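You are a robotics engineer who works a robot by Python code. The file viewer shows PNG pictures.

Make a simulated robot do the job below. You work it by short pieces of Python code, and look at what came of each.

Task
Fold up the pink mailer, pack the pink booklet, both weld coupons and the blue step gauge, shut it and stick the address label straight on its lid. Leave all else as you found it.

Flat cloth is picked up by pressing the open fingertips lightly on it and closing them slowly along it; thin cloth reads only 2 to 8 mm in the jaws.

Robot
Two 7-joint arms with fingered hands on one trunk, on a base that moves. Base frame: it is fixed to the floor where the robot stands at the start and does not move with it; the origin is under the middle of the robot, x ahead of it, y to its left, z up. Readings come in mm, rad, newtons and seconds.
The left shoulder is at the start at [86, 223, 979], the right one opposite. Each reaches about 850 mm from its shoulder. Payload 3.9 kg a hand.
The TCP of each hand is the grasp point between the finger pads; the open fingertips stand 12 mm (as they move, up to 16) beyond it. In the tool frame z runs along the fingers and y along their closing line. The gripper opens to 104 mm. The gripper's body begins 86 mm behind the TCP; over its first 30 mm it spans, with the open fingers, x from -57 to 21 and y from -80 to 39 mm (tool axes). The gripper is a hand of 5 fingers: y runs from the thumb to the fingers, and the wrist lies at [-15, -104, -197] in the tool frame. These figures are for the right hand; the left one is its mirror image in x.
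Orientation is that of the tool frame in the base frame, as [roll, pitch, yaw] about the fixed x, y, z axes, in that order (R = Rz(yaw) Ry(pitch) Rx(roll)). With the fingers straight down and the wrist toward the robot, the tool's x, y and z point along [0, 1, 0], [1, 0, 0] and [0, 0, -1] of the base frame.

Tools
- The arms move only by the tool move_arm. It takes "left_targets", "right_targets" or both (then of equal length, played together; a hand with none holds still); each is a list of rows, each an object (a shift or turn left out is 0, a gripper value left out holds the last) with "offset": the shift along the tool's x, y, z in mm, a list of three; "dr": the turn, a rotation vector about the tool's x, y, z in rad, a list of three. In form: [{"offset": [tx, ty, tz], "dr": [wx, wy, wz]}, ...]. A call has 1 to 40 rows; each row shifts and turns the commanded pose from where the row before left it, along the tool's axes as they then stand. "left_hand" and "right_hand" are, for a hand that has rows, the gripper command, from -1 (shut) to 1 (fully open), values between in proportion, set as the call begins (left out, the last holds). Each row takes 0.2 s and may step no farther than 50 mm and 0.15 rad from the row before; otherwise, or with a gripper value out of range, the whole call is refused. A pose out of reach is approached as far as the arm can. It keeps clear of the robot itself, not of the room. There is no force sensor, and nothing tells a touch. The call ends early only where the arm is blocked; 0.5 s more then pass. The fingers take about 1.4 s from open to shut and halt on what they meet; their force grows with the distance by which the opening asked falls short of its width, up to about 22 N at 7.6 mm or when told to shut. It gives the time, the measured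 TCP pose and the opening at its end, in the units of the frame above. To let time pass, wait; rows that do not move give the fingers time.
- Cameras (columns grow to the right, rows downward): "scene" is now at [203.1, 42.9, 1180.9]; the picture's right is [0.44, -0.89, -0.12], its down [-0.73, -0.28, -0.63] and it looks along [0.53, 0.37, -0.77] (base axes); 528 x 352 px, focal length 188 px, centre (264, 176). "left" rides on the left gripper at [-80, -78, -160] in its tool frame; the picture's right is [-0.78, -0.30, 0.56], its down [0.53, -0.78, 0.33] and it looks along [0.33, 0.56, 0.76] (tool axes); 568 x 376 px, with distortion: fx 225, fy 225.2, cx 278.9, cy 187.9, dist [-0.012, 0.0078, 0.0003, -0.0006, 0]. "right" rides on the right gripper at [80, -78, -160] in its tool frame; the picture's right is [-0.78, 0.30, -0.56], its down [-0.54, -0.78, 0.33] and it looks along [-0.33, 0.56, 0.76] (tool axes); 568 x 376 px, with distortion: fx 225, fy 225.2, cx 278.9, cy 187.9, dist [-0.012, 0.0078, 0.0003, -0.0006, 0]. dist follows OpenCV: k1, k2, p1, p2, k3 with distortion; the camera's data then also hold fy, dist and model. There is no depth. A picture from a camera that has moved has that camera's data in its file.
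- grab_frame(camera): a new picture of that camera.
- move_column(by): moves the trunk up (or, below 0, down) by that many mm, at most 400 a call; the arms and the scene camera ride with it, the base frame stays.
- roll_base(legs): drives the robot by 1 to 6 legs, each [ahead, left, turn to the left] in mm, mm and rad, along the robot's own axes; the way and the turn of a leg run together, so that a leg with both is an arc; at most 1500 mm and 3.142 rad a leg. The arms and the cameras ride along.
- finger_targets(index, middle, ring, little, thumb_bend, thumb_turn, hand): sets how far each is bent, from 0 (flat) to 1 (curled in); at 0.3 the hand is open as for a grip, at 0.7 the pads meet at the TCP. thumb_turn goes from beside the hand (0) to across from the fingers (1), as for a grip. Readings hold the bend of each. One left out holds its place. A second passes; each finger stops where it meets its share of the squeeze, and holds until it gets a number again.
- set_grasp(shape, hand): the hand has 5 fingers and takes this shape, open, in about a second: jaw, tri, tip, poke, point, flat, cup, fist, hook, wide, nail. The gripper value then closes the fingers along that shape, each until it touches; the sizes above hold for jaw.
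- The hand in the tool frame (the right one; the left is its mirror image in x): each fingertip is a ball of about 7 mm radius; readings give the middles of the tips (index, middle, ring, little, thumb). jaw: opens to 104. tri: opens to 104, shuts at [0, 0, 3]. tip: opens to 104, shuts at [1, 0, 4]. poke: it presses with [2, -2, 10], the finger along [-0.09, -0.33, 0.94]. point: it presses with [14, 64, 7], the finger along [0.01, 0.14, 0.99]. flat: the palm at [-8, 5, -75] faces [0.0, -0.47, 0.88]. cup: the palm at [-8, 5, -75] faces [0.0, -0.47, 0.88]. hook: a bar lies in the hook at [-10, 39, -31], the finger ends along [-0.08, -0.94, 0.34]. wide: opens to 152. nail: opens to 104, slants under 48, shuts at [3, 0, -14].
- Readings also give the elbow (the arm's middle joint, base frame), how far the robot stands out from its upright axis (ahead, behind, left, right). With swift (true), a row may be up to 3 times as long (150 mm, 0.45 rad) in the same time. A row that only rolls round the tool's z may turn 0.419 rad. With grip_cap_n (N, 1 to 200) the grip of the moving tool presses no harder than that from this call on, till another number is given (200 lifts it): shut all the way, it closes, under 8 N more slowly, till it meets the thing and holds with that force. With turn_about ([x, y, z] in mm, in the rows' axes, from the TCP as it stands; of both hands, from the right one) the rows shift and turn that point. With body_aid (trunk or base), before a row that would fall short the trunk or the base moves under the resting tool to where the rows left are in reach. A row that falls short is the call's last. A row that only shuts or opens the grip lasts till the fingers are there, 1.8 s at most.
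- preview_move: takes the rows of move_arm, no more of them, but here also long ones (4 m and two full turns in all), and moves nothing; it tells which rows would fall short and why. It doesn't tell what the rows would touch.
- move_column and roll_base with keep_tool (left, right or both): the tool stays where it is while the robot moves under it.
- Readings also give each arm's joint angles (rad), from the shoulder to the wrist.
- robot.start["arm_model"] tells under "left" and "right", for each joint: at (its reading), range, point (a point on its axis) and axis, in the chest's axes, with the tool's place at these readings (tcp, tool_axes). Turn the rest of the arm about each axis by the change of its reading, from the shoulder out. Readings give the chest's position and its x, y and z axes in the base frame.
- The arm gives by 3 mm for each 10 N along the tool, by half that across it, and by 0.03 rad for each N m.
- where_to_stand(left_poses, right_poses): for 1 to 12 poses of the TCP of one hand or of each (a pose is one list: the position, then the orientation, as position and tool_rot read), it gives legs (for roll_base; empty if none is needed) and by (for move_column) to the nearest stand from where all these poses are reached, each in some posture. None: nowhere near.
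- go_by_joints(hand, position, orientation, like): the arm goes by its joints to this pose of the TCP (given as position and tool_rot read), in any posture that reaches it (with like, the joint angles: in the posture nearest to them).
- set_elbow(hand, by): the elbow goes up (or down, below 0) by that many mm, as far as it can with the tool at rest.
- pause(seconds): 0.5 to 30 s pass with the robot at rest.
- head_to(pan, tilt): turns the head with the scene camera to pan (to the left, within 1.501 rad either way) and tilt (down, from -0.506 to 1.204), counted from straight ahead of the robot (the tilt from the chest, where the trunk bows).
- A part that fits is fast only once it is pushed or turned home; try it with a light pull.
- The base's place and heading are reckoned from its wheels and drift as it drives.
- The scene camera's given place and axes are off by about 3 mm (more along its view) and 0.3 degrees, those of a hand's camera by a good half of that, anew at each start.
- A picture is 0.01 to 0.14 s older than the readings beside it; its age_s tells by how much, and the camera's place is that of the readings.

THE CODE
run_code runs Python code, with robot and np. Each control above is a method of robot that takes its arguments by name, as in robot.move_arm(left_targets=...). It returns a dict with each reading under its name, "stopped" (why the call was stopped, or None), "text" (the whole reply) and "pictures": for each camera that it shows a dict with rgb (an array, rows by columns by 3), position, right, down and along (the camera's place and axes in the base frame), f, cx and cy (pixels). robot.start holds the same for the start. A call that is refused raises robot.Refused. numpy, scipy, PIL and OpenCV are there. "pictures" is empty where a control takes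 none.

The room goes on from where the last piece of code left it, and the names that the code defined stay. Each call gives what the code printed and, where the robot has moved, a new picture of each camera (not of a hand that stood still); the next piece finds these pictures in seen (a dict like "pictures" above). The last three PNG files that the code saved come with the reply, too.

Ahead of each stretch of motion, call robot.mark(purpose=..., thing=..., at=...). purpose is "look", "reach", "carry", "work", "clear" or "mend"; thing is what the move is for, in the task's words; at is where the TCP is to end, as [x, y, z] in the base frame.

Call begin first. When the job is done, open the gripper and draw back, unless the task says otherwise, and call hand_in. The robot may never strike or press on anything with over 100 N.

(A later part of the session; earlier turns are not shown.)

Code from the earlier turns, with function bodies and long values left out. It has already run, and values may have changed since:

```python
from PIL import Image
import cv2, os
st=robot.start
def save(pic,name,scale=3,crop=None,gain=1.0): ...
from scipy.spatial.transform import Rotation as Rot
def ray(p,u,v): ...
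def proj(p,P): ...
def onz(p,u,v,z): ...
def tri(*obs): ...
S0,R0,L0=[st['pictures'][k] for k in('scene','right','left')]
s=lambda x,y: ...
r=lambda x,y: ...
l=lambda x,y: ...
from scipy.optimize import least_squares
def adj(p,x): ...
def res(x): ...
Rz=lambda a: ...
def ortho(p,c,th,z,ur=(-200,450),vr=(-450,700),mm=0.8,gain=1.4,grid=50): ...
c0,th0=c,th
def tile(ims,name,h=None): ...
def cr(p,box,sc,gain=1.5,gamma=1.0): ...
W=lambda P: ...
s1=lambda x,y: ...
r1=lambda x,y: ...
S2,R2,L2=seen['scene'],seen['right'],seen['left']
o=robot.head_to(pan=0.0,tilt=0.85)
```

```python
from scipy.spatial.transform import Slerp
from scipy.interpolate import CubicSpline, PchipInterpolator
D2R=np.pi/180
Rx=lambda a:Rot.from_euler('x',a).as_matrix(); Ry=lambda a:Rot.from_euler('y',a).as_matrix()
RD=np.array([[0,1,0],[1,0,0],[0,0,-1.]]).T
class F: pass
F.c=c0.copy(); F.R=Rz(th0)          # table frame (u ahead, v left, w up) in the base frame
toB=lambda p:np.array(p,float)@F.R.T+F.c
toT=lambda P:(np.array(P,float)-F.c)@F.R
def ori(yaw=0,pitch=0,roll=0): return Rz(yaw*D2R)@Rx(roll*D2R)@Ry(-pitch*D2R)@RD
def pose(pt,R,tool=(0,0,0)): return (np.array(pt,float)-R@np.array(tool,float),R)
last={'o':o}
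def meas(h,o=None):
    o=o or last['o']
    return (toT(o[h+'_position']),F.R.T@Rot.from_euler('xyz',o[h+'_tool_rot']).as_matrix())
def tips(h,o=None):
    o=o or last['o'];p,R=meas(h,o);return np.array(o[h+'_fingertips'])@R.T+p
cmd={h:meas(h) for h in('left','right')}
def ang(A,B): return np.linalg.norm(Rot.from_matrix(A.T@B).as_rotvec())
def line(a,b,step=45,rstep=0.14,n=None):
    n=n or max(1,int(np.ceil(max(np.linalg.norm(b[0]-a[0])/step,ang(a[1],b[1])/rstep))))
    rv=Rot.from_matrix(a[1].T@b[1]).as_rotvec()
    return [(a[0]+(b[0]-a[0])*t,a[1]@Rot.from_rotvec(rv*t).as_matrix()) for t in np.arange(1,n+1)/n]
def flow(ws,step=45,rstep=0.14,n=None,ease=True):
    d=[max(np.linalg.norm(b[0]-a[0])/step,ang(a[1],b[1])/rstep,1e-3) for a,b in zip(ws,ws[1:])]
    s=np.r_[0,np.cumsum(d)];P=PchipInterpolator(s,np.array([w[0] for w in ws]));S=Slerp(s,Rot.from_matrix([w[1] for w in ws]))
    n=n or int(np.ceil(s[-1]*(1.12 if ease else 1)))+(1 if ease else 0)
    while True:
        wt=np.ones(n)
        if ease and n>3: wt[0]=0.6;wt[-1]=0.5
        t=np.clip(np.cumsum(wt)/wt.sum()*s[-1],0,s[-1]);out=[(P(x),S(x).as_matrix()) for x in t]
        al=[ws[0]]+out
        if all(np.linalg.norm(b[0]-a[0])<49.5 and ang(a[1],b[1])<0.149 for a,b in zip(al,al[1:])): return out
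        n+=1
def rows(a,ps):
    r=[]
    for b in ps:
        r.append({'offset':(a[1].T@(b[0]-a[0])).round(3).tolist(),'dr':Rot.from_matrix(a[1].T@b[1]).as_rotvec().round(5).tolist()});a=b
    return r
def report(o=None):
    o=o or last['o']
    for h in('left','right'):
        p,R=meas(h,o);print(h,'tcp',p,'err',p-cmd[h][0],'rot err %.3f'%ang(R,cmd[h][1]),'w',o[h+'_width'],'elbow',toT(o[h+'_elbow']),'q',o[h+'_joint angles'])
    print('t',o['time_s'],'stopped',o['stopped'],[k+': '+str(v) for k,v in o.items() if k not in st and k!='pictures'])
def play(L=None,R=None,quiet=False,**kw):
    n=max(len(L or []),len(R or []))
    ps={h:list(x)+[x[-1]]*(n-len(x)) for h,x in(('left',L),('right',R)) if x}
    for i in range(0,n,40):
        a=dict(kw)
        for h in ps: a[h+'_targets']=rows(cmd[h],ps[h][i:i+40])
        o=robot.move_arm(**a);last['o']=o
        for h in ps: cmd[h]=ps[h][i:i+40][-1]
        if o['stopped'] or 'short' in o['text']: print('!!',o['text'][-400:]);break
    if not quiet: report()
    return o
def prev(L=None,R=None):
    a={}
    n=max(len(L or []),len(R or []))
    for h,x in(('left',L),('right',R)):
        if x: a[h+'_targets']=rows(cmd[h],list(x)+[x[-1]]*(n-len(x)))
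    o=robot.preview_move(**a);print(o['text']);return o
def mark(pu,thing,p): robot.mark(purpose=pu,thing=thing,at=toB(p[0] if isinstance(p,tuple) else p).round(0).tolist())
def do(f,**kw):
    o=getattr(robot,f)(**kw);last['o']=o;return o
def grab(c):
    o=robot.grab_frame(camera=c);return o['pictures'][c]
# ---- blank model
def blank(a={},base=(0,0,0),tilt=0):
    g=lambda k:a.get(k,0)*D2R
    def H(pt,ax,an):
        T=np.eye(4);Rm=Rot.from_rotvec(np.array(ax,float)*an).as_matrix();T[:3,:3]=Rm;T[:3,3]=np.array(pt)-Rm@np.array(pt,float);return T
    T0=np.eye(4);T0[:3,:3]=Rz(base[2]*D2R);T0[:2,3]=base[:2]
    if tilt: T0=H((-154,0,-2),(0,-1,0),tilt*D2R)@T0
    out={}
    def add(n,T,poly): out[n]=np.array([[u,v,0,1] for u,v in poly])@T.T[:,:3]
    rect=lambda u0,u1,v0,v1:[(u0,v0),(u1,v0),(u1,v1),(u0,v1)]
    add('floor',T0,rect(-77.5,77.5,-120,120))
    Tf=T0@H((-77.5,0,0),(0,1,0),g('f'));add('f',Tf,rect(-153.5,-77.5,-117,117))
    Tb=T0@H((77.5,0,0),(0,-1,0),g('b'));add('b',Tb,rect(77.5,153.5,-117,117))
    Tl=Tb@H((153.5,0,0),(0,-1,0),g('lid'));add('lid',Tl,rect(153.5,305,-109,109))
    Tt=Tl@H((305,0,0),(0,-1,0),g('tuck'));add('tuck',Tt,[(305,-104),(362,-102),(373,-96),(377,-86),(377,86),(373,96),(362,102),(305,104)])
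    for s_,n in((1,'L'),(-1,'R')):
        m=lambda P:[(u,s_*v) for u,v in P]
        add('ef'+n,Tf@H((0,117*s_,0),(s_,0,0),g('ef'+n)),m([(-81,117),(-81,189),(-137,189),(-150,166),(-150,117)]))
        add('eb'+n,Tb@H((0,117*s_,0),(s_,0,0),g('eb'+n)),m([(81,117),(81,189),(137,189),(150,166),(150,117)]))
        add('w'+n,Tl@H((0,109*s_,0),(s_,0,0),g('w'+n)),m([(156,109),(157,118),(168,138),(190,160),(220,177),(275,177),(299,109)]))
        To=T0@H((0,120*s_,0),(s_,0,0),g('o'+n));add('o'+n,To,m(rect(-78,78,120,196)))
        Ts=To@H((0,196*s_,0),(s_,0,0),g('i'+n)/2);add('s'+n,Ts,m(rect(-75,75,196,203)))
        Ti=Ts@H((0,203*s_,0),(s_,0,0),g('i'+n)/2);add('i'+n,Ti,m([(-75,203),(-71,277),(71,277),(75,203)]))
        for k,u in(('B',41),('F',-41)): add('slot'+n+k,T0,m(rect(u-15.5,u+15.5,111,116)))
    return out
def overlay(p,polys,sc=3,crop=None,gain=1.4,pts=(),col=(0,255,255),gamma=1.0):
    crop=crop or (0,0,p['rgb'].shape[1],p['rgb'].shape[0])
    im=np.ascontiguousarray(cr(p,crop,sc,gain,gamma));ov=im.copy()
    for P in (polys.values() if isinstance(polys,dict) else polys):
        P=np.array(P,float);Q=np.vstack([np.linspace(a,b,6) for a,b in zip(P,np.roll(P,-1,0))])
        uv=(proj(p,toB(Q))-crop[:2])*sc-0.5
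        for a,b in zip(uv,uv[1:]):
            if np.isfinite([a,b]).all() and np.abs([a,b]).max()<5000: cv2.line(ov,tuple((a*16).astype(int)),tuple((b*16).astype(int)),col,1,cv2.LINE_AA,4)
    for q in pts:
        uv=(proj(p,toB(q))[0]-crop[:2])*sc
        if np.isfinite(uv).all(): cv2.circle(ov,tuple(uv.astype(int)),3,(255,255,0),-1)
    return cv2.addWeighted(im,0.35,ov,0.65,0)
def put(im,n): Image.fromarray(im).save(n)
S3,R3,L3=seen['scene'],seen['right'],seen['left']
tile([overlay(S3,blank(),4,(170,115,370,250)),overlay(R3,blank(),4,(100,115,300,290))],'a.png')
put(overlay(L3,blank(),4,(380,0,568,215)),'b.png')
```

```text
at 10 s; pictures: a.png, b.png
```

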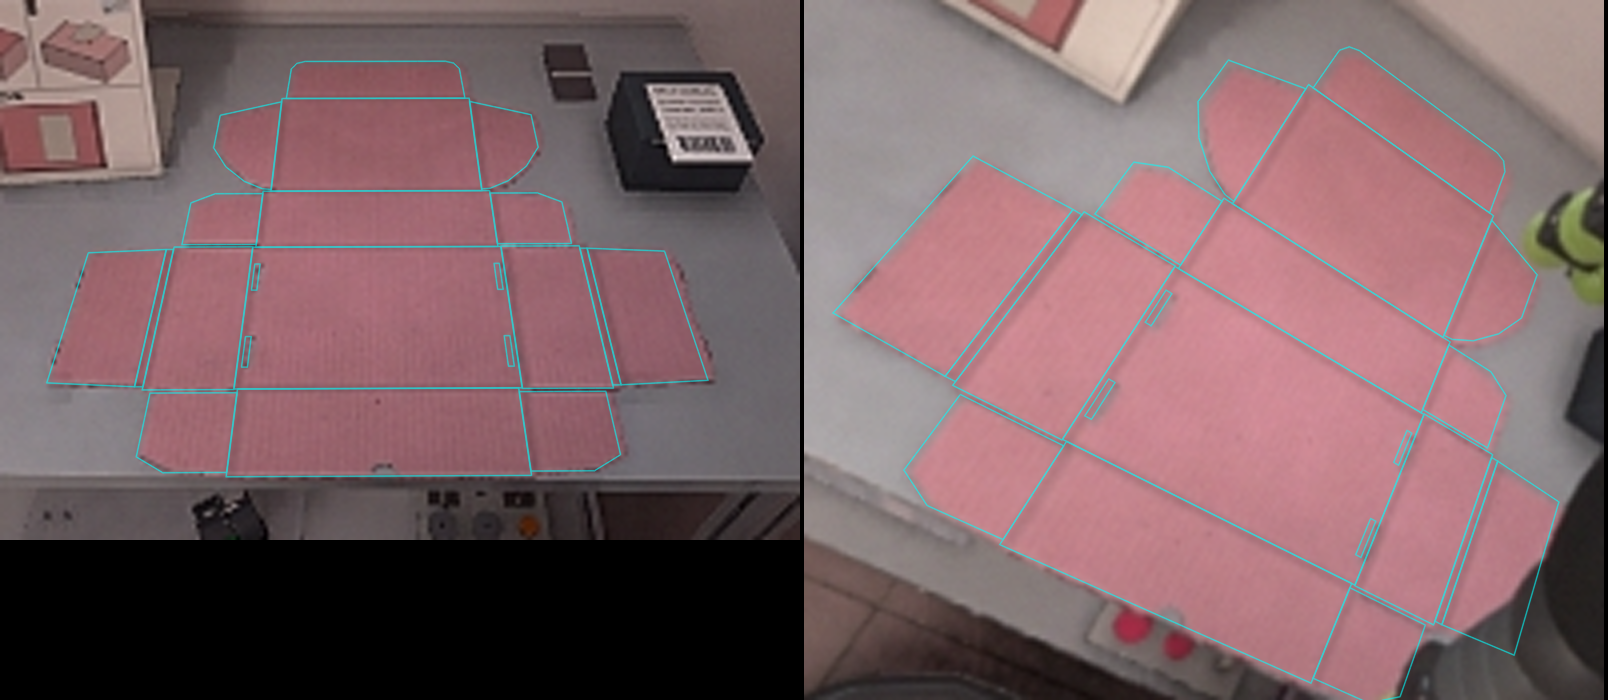

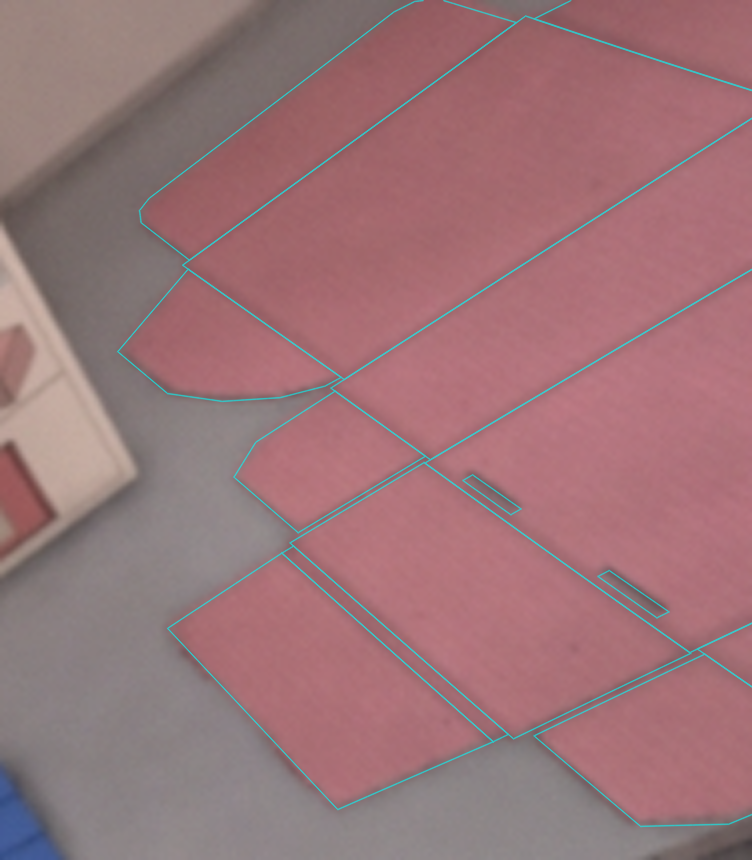

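```python
AM=st['arm_model']
def chest(o=None):
    o=o or last['o'];return toT(o['chest position']),F.R.T@np.array(o['chest axes']).T
def fk(h,q,ch=None):
    m=AM[h];c,C=ch or chest();Rm=np.eye(3);t=np.zeros(3);pts=[];axs=[]
    for i in range(7):
        p=np.array(m['point'][i]);a=np.array(m['axis'][i]);a=a/np.linalg.norm(a)
        pts.append(C@(Rm@p+t)+c);axs.append(C@Rm@a)
        Ri=Rot.from_rotvec(a*(q[i]-m['at'][i])).as_matrix();t=Rm@(p-Ri@p)+t;Rm=Rm@Ri
    return C@(Rm@np.array(m['tcp'])+t)+c,C@Rm@np.array(m['tool_axes']).T,np.array(pts),np.array(axs)
def ik(h,ps,q=None,ch=None,it=25):
    q=np.array(q if q is not None else last['o'][h+'_joint angles'],float);rg=np.array(AM[h]['range']);out=[]
    for p,R in ps:
        for k in range(it):
            P,Rm,pts,axs=fk(h,q,ch);e=np.r_[(p-P)/300,Rot.from_matrix(R@Rm.T).as_rotvec()]
            J=np.vstack([np.cross(axs,P-pts).T/300,axs.T]);Ji=J.T@np.linalg.inv(J@J.T+1e-3*np.eye(6))
            x=(q-rg.mean(1))/(rg[:,1]-rg[:,0])*2
            dq=Ji@e+(np.eye(7)-np.linalg.pinv(J)@J)@(-0.05*x**5 if k<it-6 else 0*x);q=np.clip(q+np.clip(dq,-.2,.2),rg[:,0],rg[:,1])
        P,Rm,pts,axs=fk(h,q,ch);out.append((q.copy(),np.linalg.norm(P-p),pts))
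    return out
for h in cmd: print(fk(h,last['o'][h+'_joint angles'])[0],meas(h)[0],fk(h,last['o'][h+'_joint angles'])[2][[1,3,5]])
TH=(0,-60,2)
tests={'R hook':('right',pose((190,-128,20),ori(-15,15),(6,25,-12))),
'R front':('right',pose((-243,-60,-20),ori(50,35),TH)),
'R side':('right',pose((-166,-262,-20),ori(45,35),TH)),
'L side':('left',pose((-166,262,-20),ori(-45,35),TH)),
'R roll':('right',pose((-105,-115,15),ori(90,0))),
'L hold':('left',pose((-140,50,12),ori(0,0)))}
for k,(h,P) in tests.items():
    mid=(np.array([-100,-200 if h=='right' else 200,250.]),ori(0,0))
    print(k);o=prev(**{h[0].upper():[mid,P]})
    q,e,pts=ik(h,flow([cmd[h],mid,P]))[-1];print('   ik',np.round(q,2).tolist(),round(e,1),'elbow',pts[3],'wrist',pts[5])
```

```text
[-119.8  491.9  448.5] [-119.3  493.6  447.9] [[-452.7  225.2  343. ]
 [-472.5  525.7  473.8]
 [-223.7  508.   645.9]]
[-170.9   57.9  519.7] [-170.9   61.3  519.4] [[-455.8 -220.8  343.1]
 [-239.1 -228.4  589.5]
 [-275.3   44.   717.1]]
R hook
every row is in reach
right fingertips at the last pose, as now bent (base frame): [[756.0, 98.0, 901.0], [759.0, 81.0, 900.0], [760.0, 64.0, 904.0], [755.0, 48.0, 922.0], [644.0, 80.0, 871.0]]
   ik [1.44, 0.37, -1.94, 1.34, -2.63, 1.07, -1.39] 0.0 elbow [-148.  -323.1  292.9] wrist [  17.5 -103.5  165.5]
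R front
right hand would fall short: row 2 (row 2: joint 4 at its end (1 is at the shoulder); short by 273.0 mm and 0.908 rad; another posture of the arm reaches the last pose; with body_aid the robot looks for a place from which the rows are in reach)
right fingertips at the last pose, as now bent (base frame): [[318.0, 95.0, 934.0], [335.0, 91.0, 934.0], [350.0, 83.0, 937.0], [360.0, 66.0, 951.0], [293.0, 2.0, 867.0]]
   ik [-0.28, 0.7, -0.65, 2.42, -2.86, 0.47, -3.0] 8.4 elbow [-516.6 -420.9   89.9] wrist [-328.3 -185.1  118.2]
R side
right hand would fall short: row 2 (row 2: joint 4 at its end (1 is at the shoulder); short by 192.0 mm and 0.785 rad; another posture of the arm reaches the last pose; with body_aid the robot looks for a place from which the rows are in reach)
right fingertips at the last pose, as now bent (base frame): [[471.0, -68.0, 934.0], [487.0, -74.0, 933.0], [502.0, -83.0, 937.0], [510.0, -101.0, 951.0], [438.0, -159.0, 867.0]]
   ik [-0.43, 1.35, -0.3, 2.15, -2.67, -0.17, -2.71] 0.0 elbow [-473.9 -538.9  264.1] wrist [-262.  -379.1  117.8]
L side
left hand would fall short: row 2 (row 2: joint 4 at its end (1 is at the shoulder); short by 198.0 mm and 0.82 rad; another posture of the arm reaches the last pose; with body_aid the robot looks for a place from which the rows are in reach)
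left fingertips at the last pose, as now bent (base frame): [[334.0, 286.0, 933.0], [342.0, 301.0, 933.0], [347.0, 317.0, 937.0], [341.0, 337.0, 951.0], [248.0, 331.0, 867.0]]
   ik [-1.15, 1.97, 0.06, 2.16, -1.6, -0.76, 2.76] 1.6 elbow [-324.1  525.4  376.2] wrist [-261.1  379.2  118.4]
R roll
right hand would fall short: row 2 (row 2: joint 7 at its end (1 is at the shoulder); short by 80.0 mm and 0.506 rad; another posture of the arm reaches the last pose; with body_aid the robot looks for a place from which the rows are in reach)
right fingertips at the last pose, as now bent (base frame): [[414.0, 51.0, 899.0], [430.0, 58.0, 898.0], [446.0, 64.0, 902.0], [460.0, 68.0, 921.0], [462.0, -56.0, 900.0]]
   ik [1.01, 0.85, -1.25, 1.91, -1.57, 1.04, -3.0] 31.8 elbow [-260.7 -456.4  223.9] wrist [ -80.1 -213.2  216.9]
L hold
left hand would fall short: row 2 (row 2: joint 1, 2 at its end (1 is at the shoulder); short by 112.0 mm and 0.0 rad; another posture of the arm reaches the last pose; with body_aid the robot looks for a place from which the rows are in reach)
left fingertips at the last pose, as now bent (base frame): [[404.0, 158.0, 895.0], [399.0, 175.0, 894.0], [394.0, 191.0, 898.0], [386.0, 204.0, 917.0], [293.0, 122.0, 896.0]]
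   ik [-1.15, 2.57, 0.86, 2.4, 0.64, -1.41, 2.4] 152.7 elbow [-186.8  389.1  444. ] wrist [-210.   135.7  279.5]
at 10 s; pictures: scene
```

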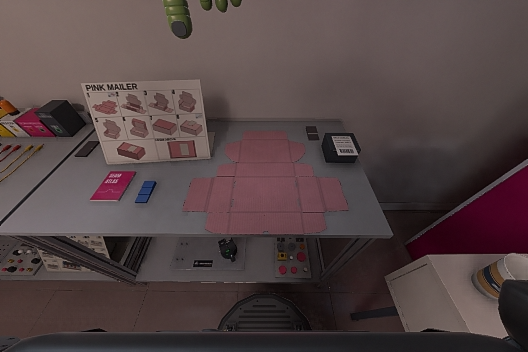

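```python
def sols(h,P,ch=None,N=60,seed=0):
    rng=np.random.default_rng(seed);rg=np.array(AM[h]['range']);out=[]
    for i in range(N):
        q=rng.uniform(rg[:,0],rg[:,1])*0.8
        for k in range(40):
            p,Rm,pts,axs=fk(h,q,ch);e=np.r_[(P[0]-p)/300,Rot.from_matrix(P[1]@Rm.T).as_rotvec()]
            if np.linalg.norm(e)<1e-3:break
            J=np.vstack([np.cross(axs,p-pts).T/300,axs.T]);dq=J.T@np.linalg.solve(J@J.T+1e-3*np.eye(6),e);q=np.clip(q+np.clip(dq,-.4,.4),rg[:,0],rg[:,1])
        if np.linalg.norm(e)<2e-3: out.append((q,pts[3],np.min(np.minimum(q-rg[:,0],rg[:,1]-q))))
    return out
c_,C_=chest()
tests['R ear']=('right',pose((-15,-165,45),ori(80,35)))
tests['R hold']=('right',pose((-140,-50,12),ori(0,0)))
del tests['L side'],tests['L hold']
for back in(0,100):
  for k,(h,P) in tests.items():
    S=sols(h,P,(c_-[back,0,0],C_),N=40)
    for br in(1,-1):
        s_=sorted([x for x in S if np.sign(x[0][5])==br],key=lambda x:-x[2])
        if s_: print(back,k,br,len(s_),np.round(s_[0][0],2).tolist(),'elbow',s_[0][1],'margin %.2f'%s_[0][2])
```

```text
0 R hook 1 5 [1.38, 0.39, -1.83, 1.34, -2.68, 1.1, -1.45] elbow [-153.  -328.4  276. ] margin 0.18
0 R hook -1 15 [1.02, 0.38, -1.25, 1.34, 0.18, -1.22, 1.32] elbow [-188.3 -325.1  183.8] margin 0.78
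0 R front 1 8 [0.26, 0.96, -1.28, 2.42, 2.61, 0.55, -2.04] elbow [-400.9 -477.9  146.4] margin 0.09
0 R front -1 12 [-0.58, 0.06, -0.19, 2.42, 0.85, -0.9, -0.92] elbow [-621.2 -237.    59.9] margin 0.09
0 R side 1 10 [-0.49, 1.28, -0.19, 2.15, 0.01, 0.15, 0.87] elbow [-487.1 -533.8  249.1] margin 0.37
0 R side -1 8 [-0.55, 1.0, 0.04, 2.15, 1.95, -0.35, -1.19] elbow [-534.5 -495.5  181.5] margin 0.37
0 R roll 1 7 [0.62, 0.72, -0.76, 1.95, -1.76, 1.35, 2.42] elbow [-298.5 -428.2  143. ] margin 0.57
0 R roll -1 4 [0.78, 0.82, -0.99, 1.94, 1.47, -1.19, -0.7] elbow [-284.5 -449.7  181.7] margin 0.57
0 R ear 1 15 [0.92, 0.99, -1.24, 1.51, -0.54, 0.86, 1.5] elbow [-299.5 -485.9  228.9] margin 1.00
0 R ear -1 10 [0.46, 0.71, -0.42, 1.51, 1.98, -1.19, -1.3] elbow [-329.5 -429.6  123.5] margin 0.81
0 R hold 1 4 [1.52, 0.39, -2.06, 2.3, -2.55, 1.54, -1.05] elbow [-148.1 -331.8  315.9] margin 0.21
0 R hold -1 16 [1.81, 0.19, -2.33, 2.3, 0.68, -1.32, 2.39] elbow [-137.2 -271.4  403.4] margin 0.21
100 R hook 1 6 [1.33, 0.1, -1.75, 0.63, -2.49, 0.78, -1.8] elbow [-238.6 -235.6  259.8] margin 0.37
100 R hook -1 15 [1.34, 0.1, -1.76, 0.63, 0.65, -0.78, 1.35] elbow [-238.4 -235.2  260.5] margin 0.50
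100 R front 1 12 [-0.15, 0.31, -0.34, 2.2, -2.34, 0.77, 2.6] elbow [-588.  -314.5   30. ] margin 0.31
100 R front -1 11 [-0.2, 0.16, -0.24, 2.2, 0.83, -0.9, -0.69] elbow [-603.3 -268.6   21.7] margin 0.31
100 R side 1 12 [1.1, 1.29, -1.78, 1.89, 0.96, 0.27, 0.2] elbow [-461.4 -530.4  288.6] margin 0.63
100 R side -1 9 [-0.08, 0.63, 0.03, 1.89, 1.54, -0.79, -0.94] elbow [-560.2 -415.1   78.4] margin 0.63
100 R roll 1 6 [1.4, 0.71, -1.71, 1.52, -1.15, 0.88, 2.14] elbow [-300.8 -421.5  293.4] margin 0.85
100 R roll -1 5 [0.94, 0.63, -1.0, 1.52, 1.56, -1.27, -0.91] elbow [-330.4 -402.2  188. ] margin 0.74
100 R ear 1 14 [1.16, 0.71, -1.44, 0.98, -0.39, 1.07, 1.4] elbow [-317.7 -421.2  238.7] margin 0.94
100 R ear -1 9 [0.75, 0.4, -0.25, 0.98, 1.7, -1.47, -1.42] elbow [-336.8 -344.5  132. ] margin 0.54
100 R hold 1 4 [1.7, 0.36, -2.17, 2.01, -2.41, 1.18, -1.16] elbow [-244.7 -321.7  370.7] margin 0.39
100 R hold -1 15 [1.48, 0.46, -1.92, 2.01, 0.65, -1.34, 1.78] elbow [-256.8 -351.4  307.3] margin 0.51
at 10 s; pictures: none, as the robot has not moved
```

```python
mark('reach','pink mailer',(60,-170,230))
o=do('roll_base',legs=[[-85,0,0]]);print(o['robot x, y, heading'],o['stopped'])
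def goj(h,P,br,ew):
    S=[x for x in sols(h,P,N=80) if np.sign(x[0][5])==br and x[2]>0.3]
    q=min(S,key=lambda x:abs(x[1][2]-ew))
    print('like',np.round(q[0],2).tolist(),q[1])
    o=do('go_by_joints',hand=h,position=toB(P[0]).tolist(),orientation=Rot.from_matrix(F.R@P[1]).as_euler('xyz').tolist(),like=q[0].tolist())
    cmd[h]=P;return o
cmd={h:meas(h) for h in cmd}
goj('right',(np.array([60,-170,230.]),ori(0,10)),-1,230)
mark('reach','pink mailer',(-33,60,150))
goj('left',(np.array([-33,60,150.]),ori(0,0)),1,220)
report()
```

```text
Traceback (most recent call last):
  File "code15", line 2, in <module>
    mark('reach','pink mailer',(60,-170,230))
    ~~~~^^^^^^^^^^^^^^^^^^^^^^^^^^^^^^^^^^^^^
  File "code12", line 63, in mark
    def mark(pu,thing,p): robot.mark(purpose=pu,thing=thing,at=toB(p[0] if isinstance(p,tuple) else p).round(0).tolist())
                                                               ~~~^^^^^^^^^^^^^^^^^^^^^^^^^^^^^^^^^^^^
  File "code12", line 9, in <lambda>
    toB=lambda p:np.array(p,float)@F.R.T+F.c
                 ~~~~~~~~~~~~~~~~~^~~~~~
ValueError: matmul: Input operand 0 does not have enough dimensions (has 0, gufunc core with signature (n?,k),(k,m?)->(n?,m?) requires 1)
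at 10 s; pictures: none, as the robot has not moved
```

```python
def mark(pu,thing,p): robot.mark(purpose=pu,thing=thing,at=toB(p[0] if len(p)==2 else p).round(0).tolist())
mark('reach','pink mailer',(60,-170,230))
o=do('roll_base',legs=[[-85,0,0]]);print(o['robot x, y, heading'],o['stopped'])
def goj(h,P,br,ew):
    S=[x for x in sols(h,P,N=80) if np.sign(x[0][5])==br and x[2]>0.3]
    q=min(S,key=lambda x:abs(x[1][2]-ew))
    print('like',np.round(q[0],2).tolist(),q[1])
    o=do('go_by_joints',hand=h,position=toB(P[0]).tolist(),orientation=Rot.from_matrix(F.R@P[1]).as_euler('xyz').tolist(),like=q[0].tolist())
    cmd[h]=P;return o
cmd={h:meas(h) for h in cmd}
goj('right',(np.array([60,-170,230.]),ori(0,10)),-1,230)
mark('reach','pink mailer',(-33,60,150))
goj('left',(np.array([-33,60,150.]),ori(0,0)),1,220)
report()
```

```text
[-18.8, -53.1, 0.364] None
like [1.06, 0.32, -0.49, 1.59, 0.4, -1.64, 0.47] [-261.4 -314.9  203.8]
like [1.53, 0.49, -1.49, 1.78, -2.23, 1.45, -1.83] [-238.7  360.2  329.9]
left tcp [-33.5  60.6 149.8] err [-0.5  0.6 -0.2] rot err 0.004 w 103.7 elbow [-237.7  362.1  332.6] q [1.538, 0.494, -1.51, 1.791, -2.222, 1.449, -1.817]
right tcp [  60.3 -170.4  229.2] err [ 0.3 -0.4 -0.8] rot err 0.001 w 103.7 elbow [-264.9 -379.1  263.7] q [1.248, 0.541, -0.871, 1.606, 0.663, -1.497, 0.735]
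t 25.5 stopped None []
at 26 s; pictures: scene, right, left
```

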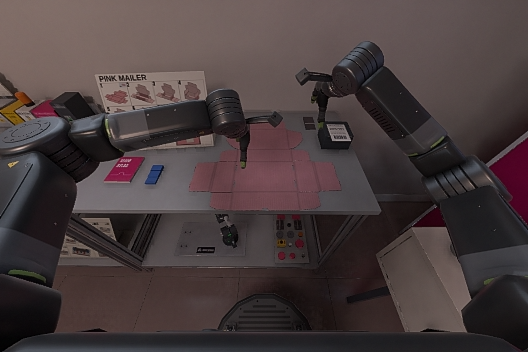

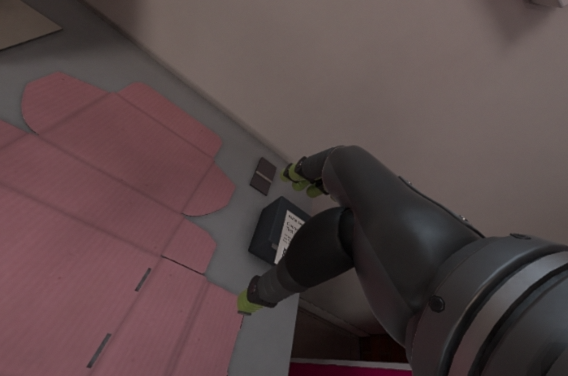

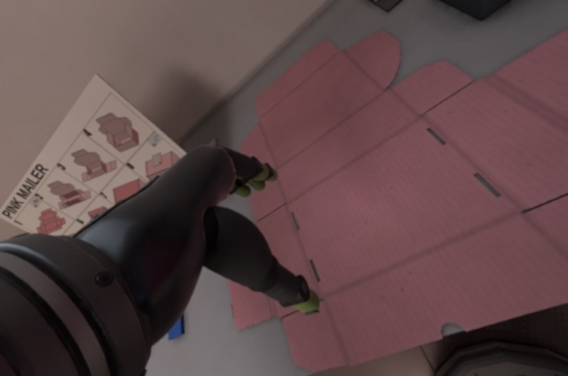

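```python
S4,R4,L4=seen['scene'],seen['right'],seen['left']
put(cr(L4,(230,10,568,376),4,1.6),'a.png');put(cr(R4,(0,50,320,376),4,1.6),'b.png')
tile([overlay(L4,blank(),2.5,(220,0,568,376),1.6),overlay(R4,blank(),2.5,(0,0,320,376),1.6)],'c.png')
```

```text
at 26 s; pictures: a.png, b.png, c.png
```

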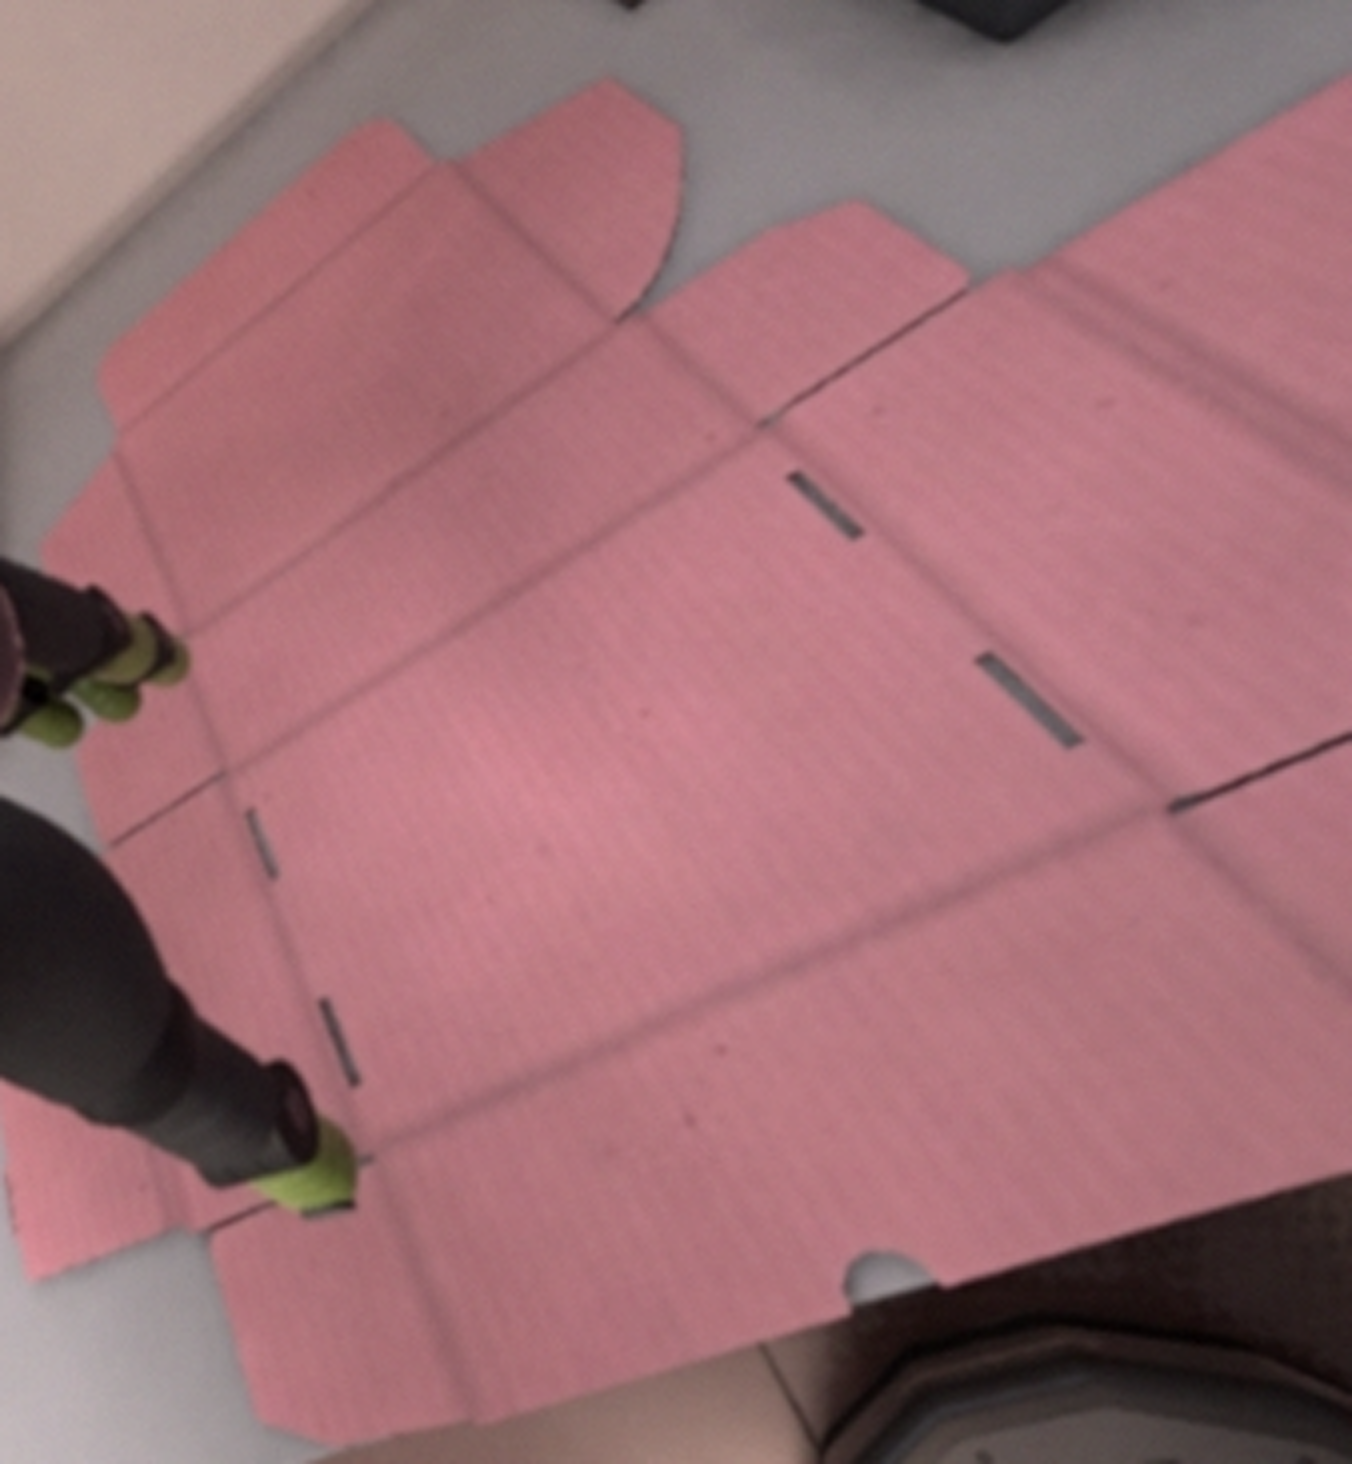

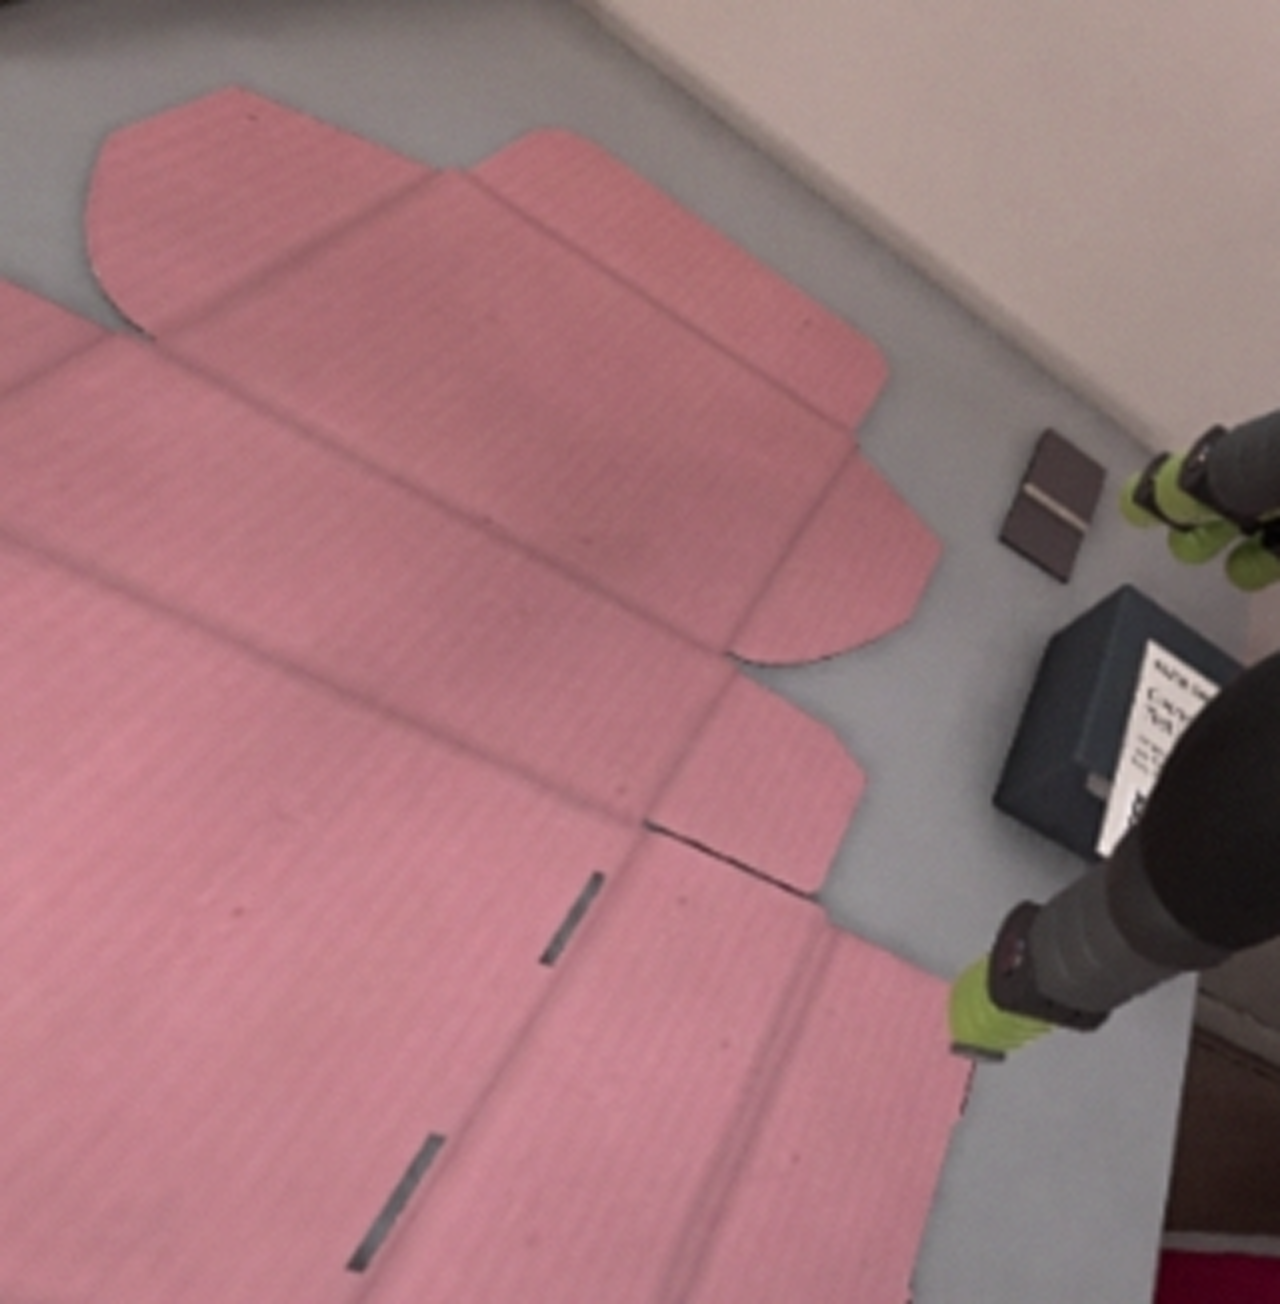

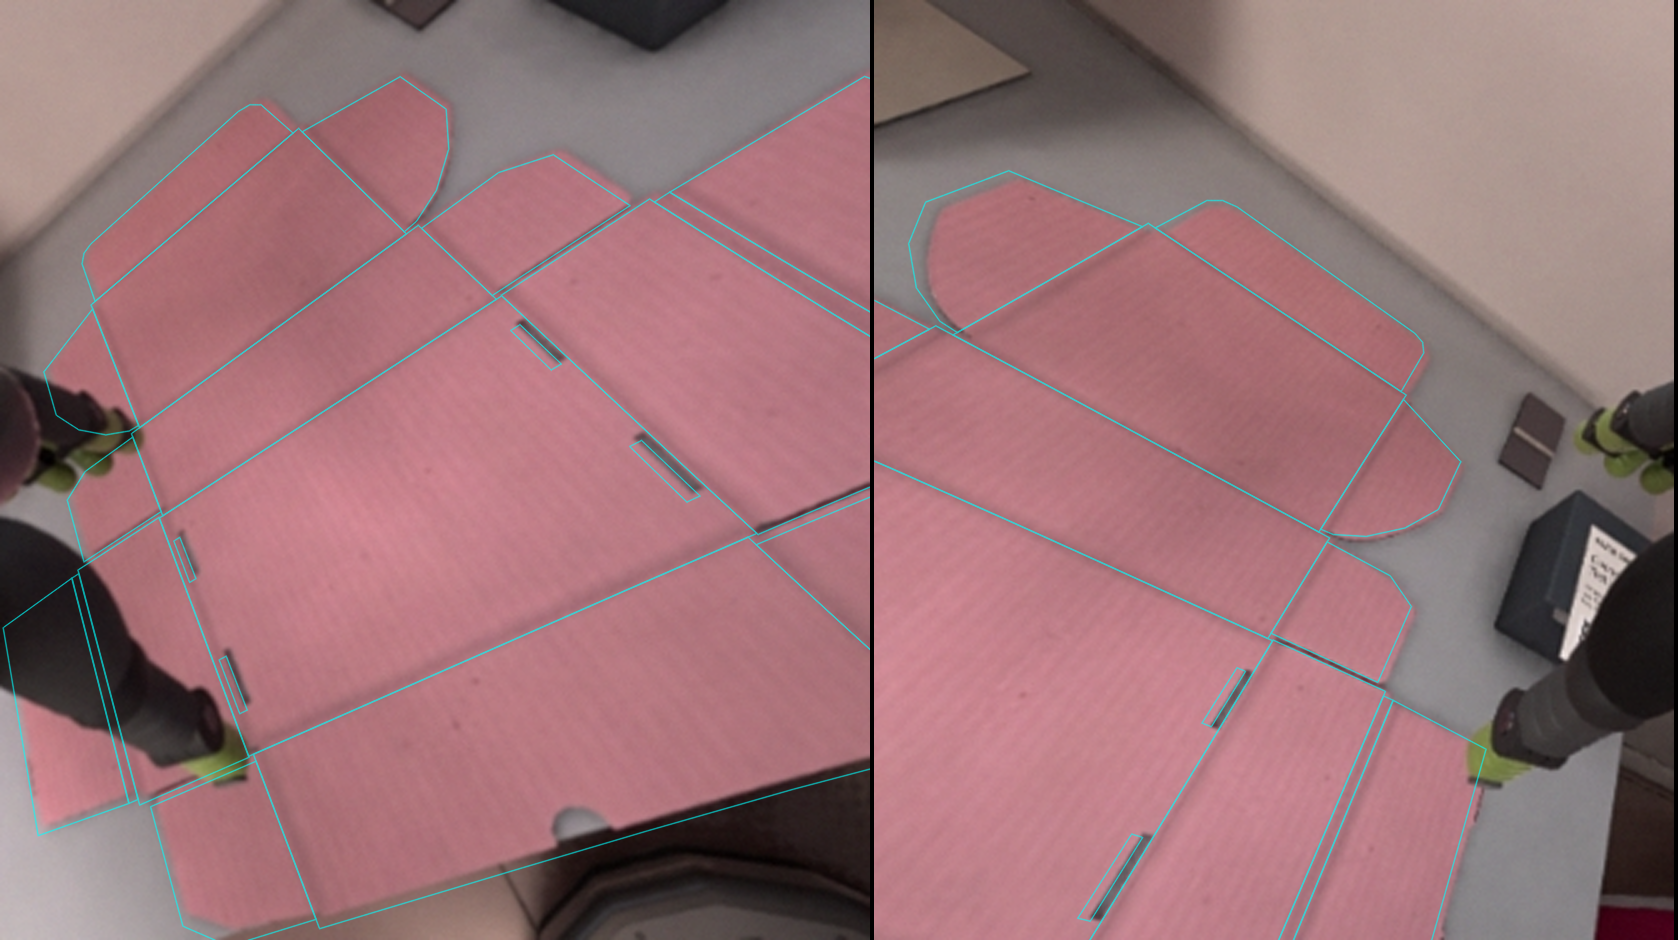

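```python
l4=lambda x,y:('L4',230+x/4,10+y/4); r4=lambda x,y:('R4',x/4,50+y/4)
s0=lambda x,y:('S0',160+x/5,45+y/5); r0=lambda x,y:('R0',x/4,y/4); l0=lambda x,y:('L0',280+x/5,y/5)
ob={('slot',1,1):[l4(262,843),s0(450,478),r0(589,494),l0(785,546)],
('slot',-1,1):[l4(340,1042),s0(425,601),r0(548,634),l0(1080,636)],
('slot',1,-1):[l4(826,506),r4(573,918),s0(941,457),r0(994,626)],
('slot',-1,-1):[l4(1029,700),r4(396,1203),s0(980,591),r0(986,744)],
('slit',1,1):[l4(224,772),l0(668,523)],('slit',-1,1):[l4(372,1158),l0(1245,702)],('slit',1,-1):[l4(760,426),r4(645,823)],('slit',-1,-1):[l4(1170,809)],
('w2',1,-1):[l4(610,76),r4(943,546),s0(977,203),r0(1078,385)],('w2',1,1):[r4(236,85),s0(403,250),r0(560,128),l0(188,500)],
('w1',1,-1):[l4(683,130),r4(912,618),s0(998,247)],('w1',1,1):[r4(108,133),s0(390,290),r0(535,190),l0(270,540)],
('ear',1,-1):[l4(862,198),r4(867,776)],('ear',-1,1):[l4(262,1420),s0(201,793),r0(264,793),l0(1327,1047)],('ear',-1,-1):[s0(1294,800)],('ear',1,1):[l0(407,632),r0(462,293)],
('vn',1,-1):[l4(617,322),r4(727,654)],('vn',1,1):[r4(155,341),l0(495,453)],
('in',-1,1):[l4(33,1282),s0(55,662),r0(0,580),l0(785,1152)],('in',1,1):[s0(160,453),r0(168,297),l0(388,895)],('in',-1,-1):[s0(1496,647),r0(1201,838)],
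('nc',-1,1):[l4(850,1312)],('nc',-1,-1):[l4(945,1288)]}
init={'slot':(41,113.6),'slit':(78,117),'w2':(275,177),'w1':(220,177),'ear':(137,189),'vn':(154,109),'in':(71,277),'nc':(153,11)}
def camadj(p,x):
    B=np.stack([p['right'],p['down'],p['along']],1);q=dict(p);q['position']=p['position']+B@x[:3]
    B2=B@Rot.from_rotvec(x[3:6]).as_matrix();q['right'],q['down'],q['along']=B2.T;return q
PC={'L4':L4,'R4':R4,'S0':S0,'R0':R0,'L0':L0};keys=list(init)
def res(x):
    mo={'S':x[0:6],'R':x[6:12],'L':x[12:18]};z=x[18];pa={'0':x[19:22],'4':x[22:25]};dm=dict(zip(keys,x[25:41].reshape(-1,2)));o=[]
    per=dict(zip(PC,x[41:].reshape(-1,6)))
    C={n:camadj(p,mo[n[0]]+per[n]) for n,p in PC.items()}
    for (k,a,b),L_ in ob.items():
        for n,u,v in L_:
            q=pa[n[1]];P=Rz(q[2])@[a*dm[k][0],b*dm[k][1],0]+[q[0],q[1],z];o+=list((proj(C[n],P)[0]-[u,v])/0.45)
    o+=list(x[0:3]/3)+list(x[3:6]/0.004)+list(x[6:9]/1.5)+list(x[9:12]/0.003)+list(x[12:15]/1.5)+list(x[15:18]/0.003)
    for v in per.values(): o+=list(v[:3]/0.3)+list(v[3:]/0.001)
    return np.array(o)
x0=np.r_[np.zeros(18),886,c0[0],c0[1],th0,c0[0],c0[1],th0,np.array([init[k] for k in keys]).ravel(),np.zeros(30)]
sol=least_squares(res,x0,loss='soft_l1');x=sol.x
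cov=np.linalg.inv(sol.jac.T@sol.jac)
print('cost',sol.cost,'z',x[18],'+-',cov[18,18]**.5,x[19:21],np.degrees(x[21]),x[22:24],np.degrees(x[24]))
for i in range(3):print(x[6*i:6*i+3],np.degrees(x[6*i+3:6*i+6]).round(2).tolist())
print(dict(zip(keys,x[25:41].reshape(-1,2))))
MO={'scene':x[0:6],'right':x[6:12],'left':x[12:18]}
old={h:(toB(cmd[h][0]),F.R@cmd[h][1]) for h in cmd}
F.c=np.array([x[22],x[23],x[18]]);F.R=Rz(x[24])
cmd={h:(toT(old[h][0]),F.R.T@old[h][1]) for h in cmd}
cal=lambda n,p=None:camadj(p or seen[n],MO[n])
def onw(p,u,v,w=0): return toT(onz(p,u,v,F.c[2]+w))
La,Ra=cal('left',L4),cal('right',R4)
print('table edge',onw(La,230+895/4,10+1293/4,-2),onw(La,230+310/4,10+1461/4,-2))
tile([ortho(La,F.c,x[24],F.c[2],ur=(-180,400),vr=(-300,300),mm=0.7,gain=1.6),ortho(Ra,F.c,x[24],F.c[2],ur=(-180,400),vr=(-300,200),mm=0.7,gain=1.6)],'a.png')
```

```text
cost 31.582697806561125 z 883.1697231922683 +- 2.1949654466550292 [497.1 145.4] 21.299340377865075 [499.2 143.3] 20.976080407245295
[0.  1.6 2.3] [0.02, 0.01, 0.29]
[ 0.1 -0.4 -0.3] [0.16, 0.05, -0.04]
[ 0.3  0.3 -0.7] [-0.09, -0.04, 0.02]
{'slot': array([ 41.2, 114.2]), 'slit': array([ 79.5, 118. ]), 'w2': array([275.7, 177.1]), 'w1': array([221.9, 177.8]), 'ear': array([136.5, 190. ]), 'vn': array([157. , 110.2]), 'in': array([ 71.8, 278.6]), 'nc': array([154.1,  11.2])}
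table edge [-153.    -0.6   -2. ] [-150.8  176.9   -2. ]
at 26 s; pictures: a.png
```

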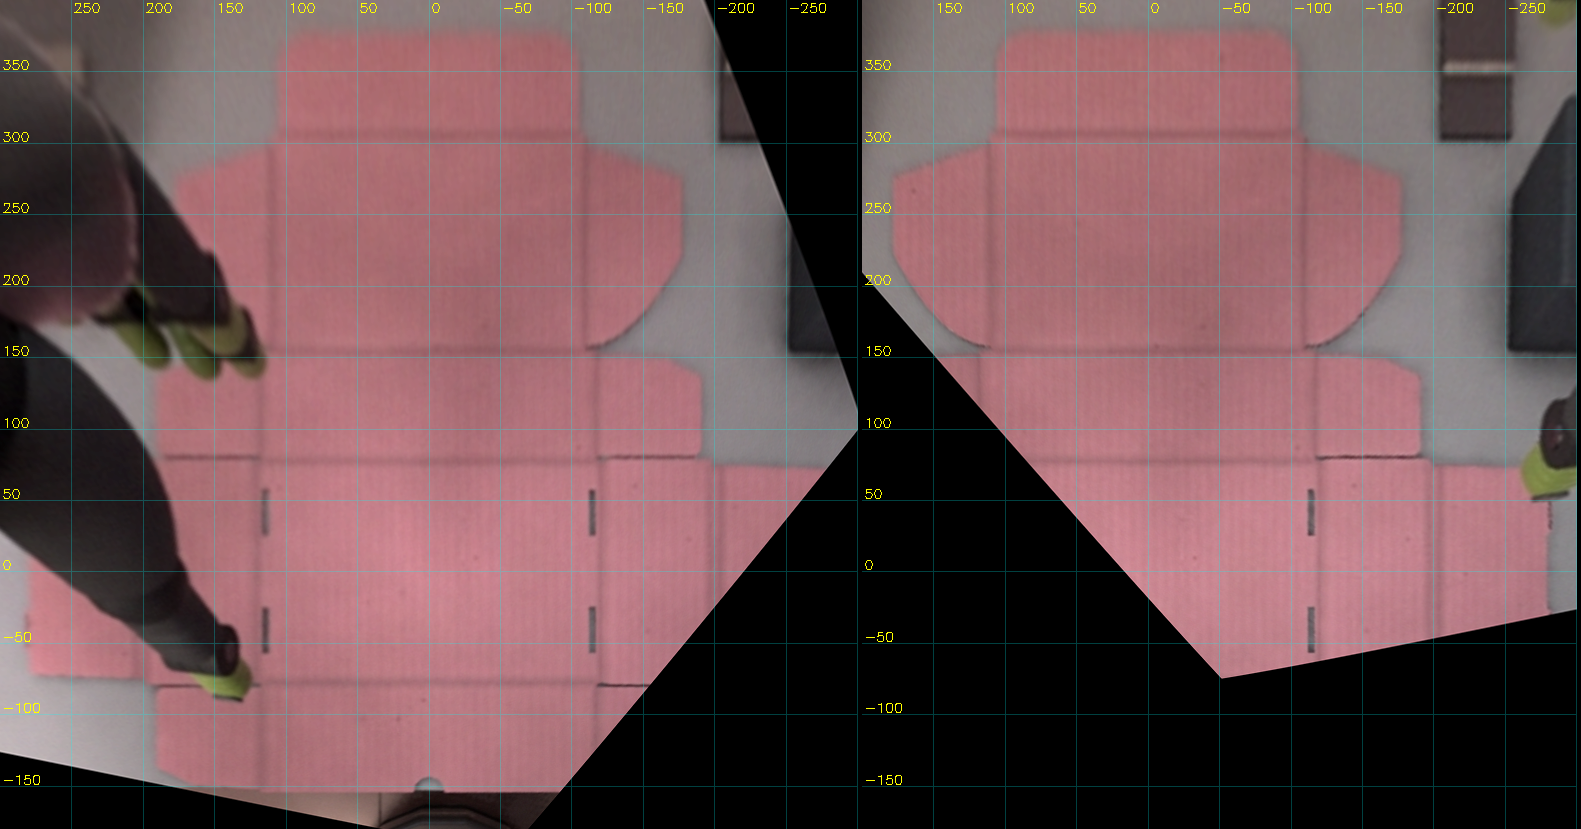

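```python
mark('reach','pink mailer',(-31,35,20))
o=do('set_grasp',shape='hook',hand='right');print(o['right_fingertips'],o['right_bend'],o['right_width'])
Lp=flow([cmd['left'],(np.array([-31,37,70.]),ori(0,0)),(np.array([-31,35,21.]),ori(0,0))],step=30)
Rp=flow([cmd['right'],(np.array([165,-135,110.]),ori(-15,12))],n=len(Lp))
o=play(Lp,Rp,left_hand=0.2)
print(o['left_fingertips'],o['left_bend']);print(tips('left'));print(tips('right'))
```

```text
[[7.9, 34.2, -13.5], [-10.6, 40.1, -8.2], [-27.8, 32.1, -14.8], [-46.9, 23.2, -28.8], [49.0, 49.4, -42.4]] [0.56, 0.49, 0.56, 0.65, 0.76, 0.14] 39.9
left tcp [-32.6  34.9  20.5] err [-1.6 -0.1 -0.5] rot err 0.004 w 61.7 elbow [-236.9  333.6  274.9] q [1.333, 0.384, -1.653, 1.648, -2.463, 1.283, -1.7]
right tcp [ 168.5 -133.7  109. ] err [ 3.5  1.3 -1. ] rot err 0.004 w 39.9 elbow [-234.7 -265.5  243.3] q [1.213, 0.19, -0.983, 0.951, 0.311, -1.189, 0.932]
t 29.9 stopped None ["left joints allow a turn about the tool's z of: [0.873, -1.92]", "right joints allow a turn about the tool's z of: [0.698, -1.222]"]
[[-6.2, 37.8, 3.9], [11.2, 37.7, 3.9], [27.4, 38.9, 0.2], [43.0, 41.8, -12.2], [0.7, -39.3, 3.1]] [0.46, 0.46, 0.46, 0.46, 0.47, 1.0]
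[[  5.2  28.8  16.5]
 [  5.1  46.2  16.5]
 [  6.3  62.4  20.2]
 [  9.2  78.   32.6]
 [-71.9  35.6  17.6]]
[[ 199.4 -133.1  132.4]
 [ 199.4 -152.2  126.5]
 [ 188.2 -167.4  130.2]
 [ 170.8 -182.9  143.2]
 [ 218.4  -95.3  160. ]]
at 30 s; pictures: scene, right, left
```

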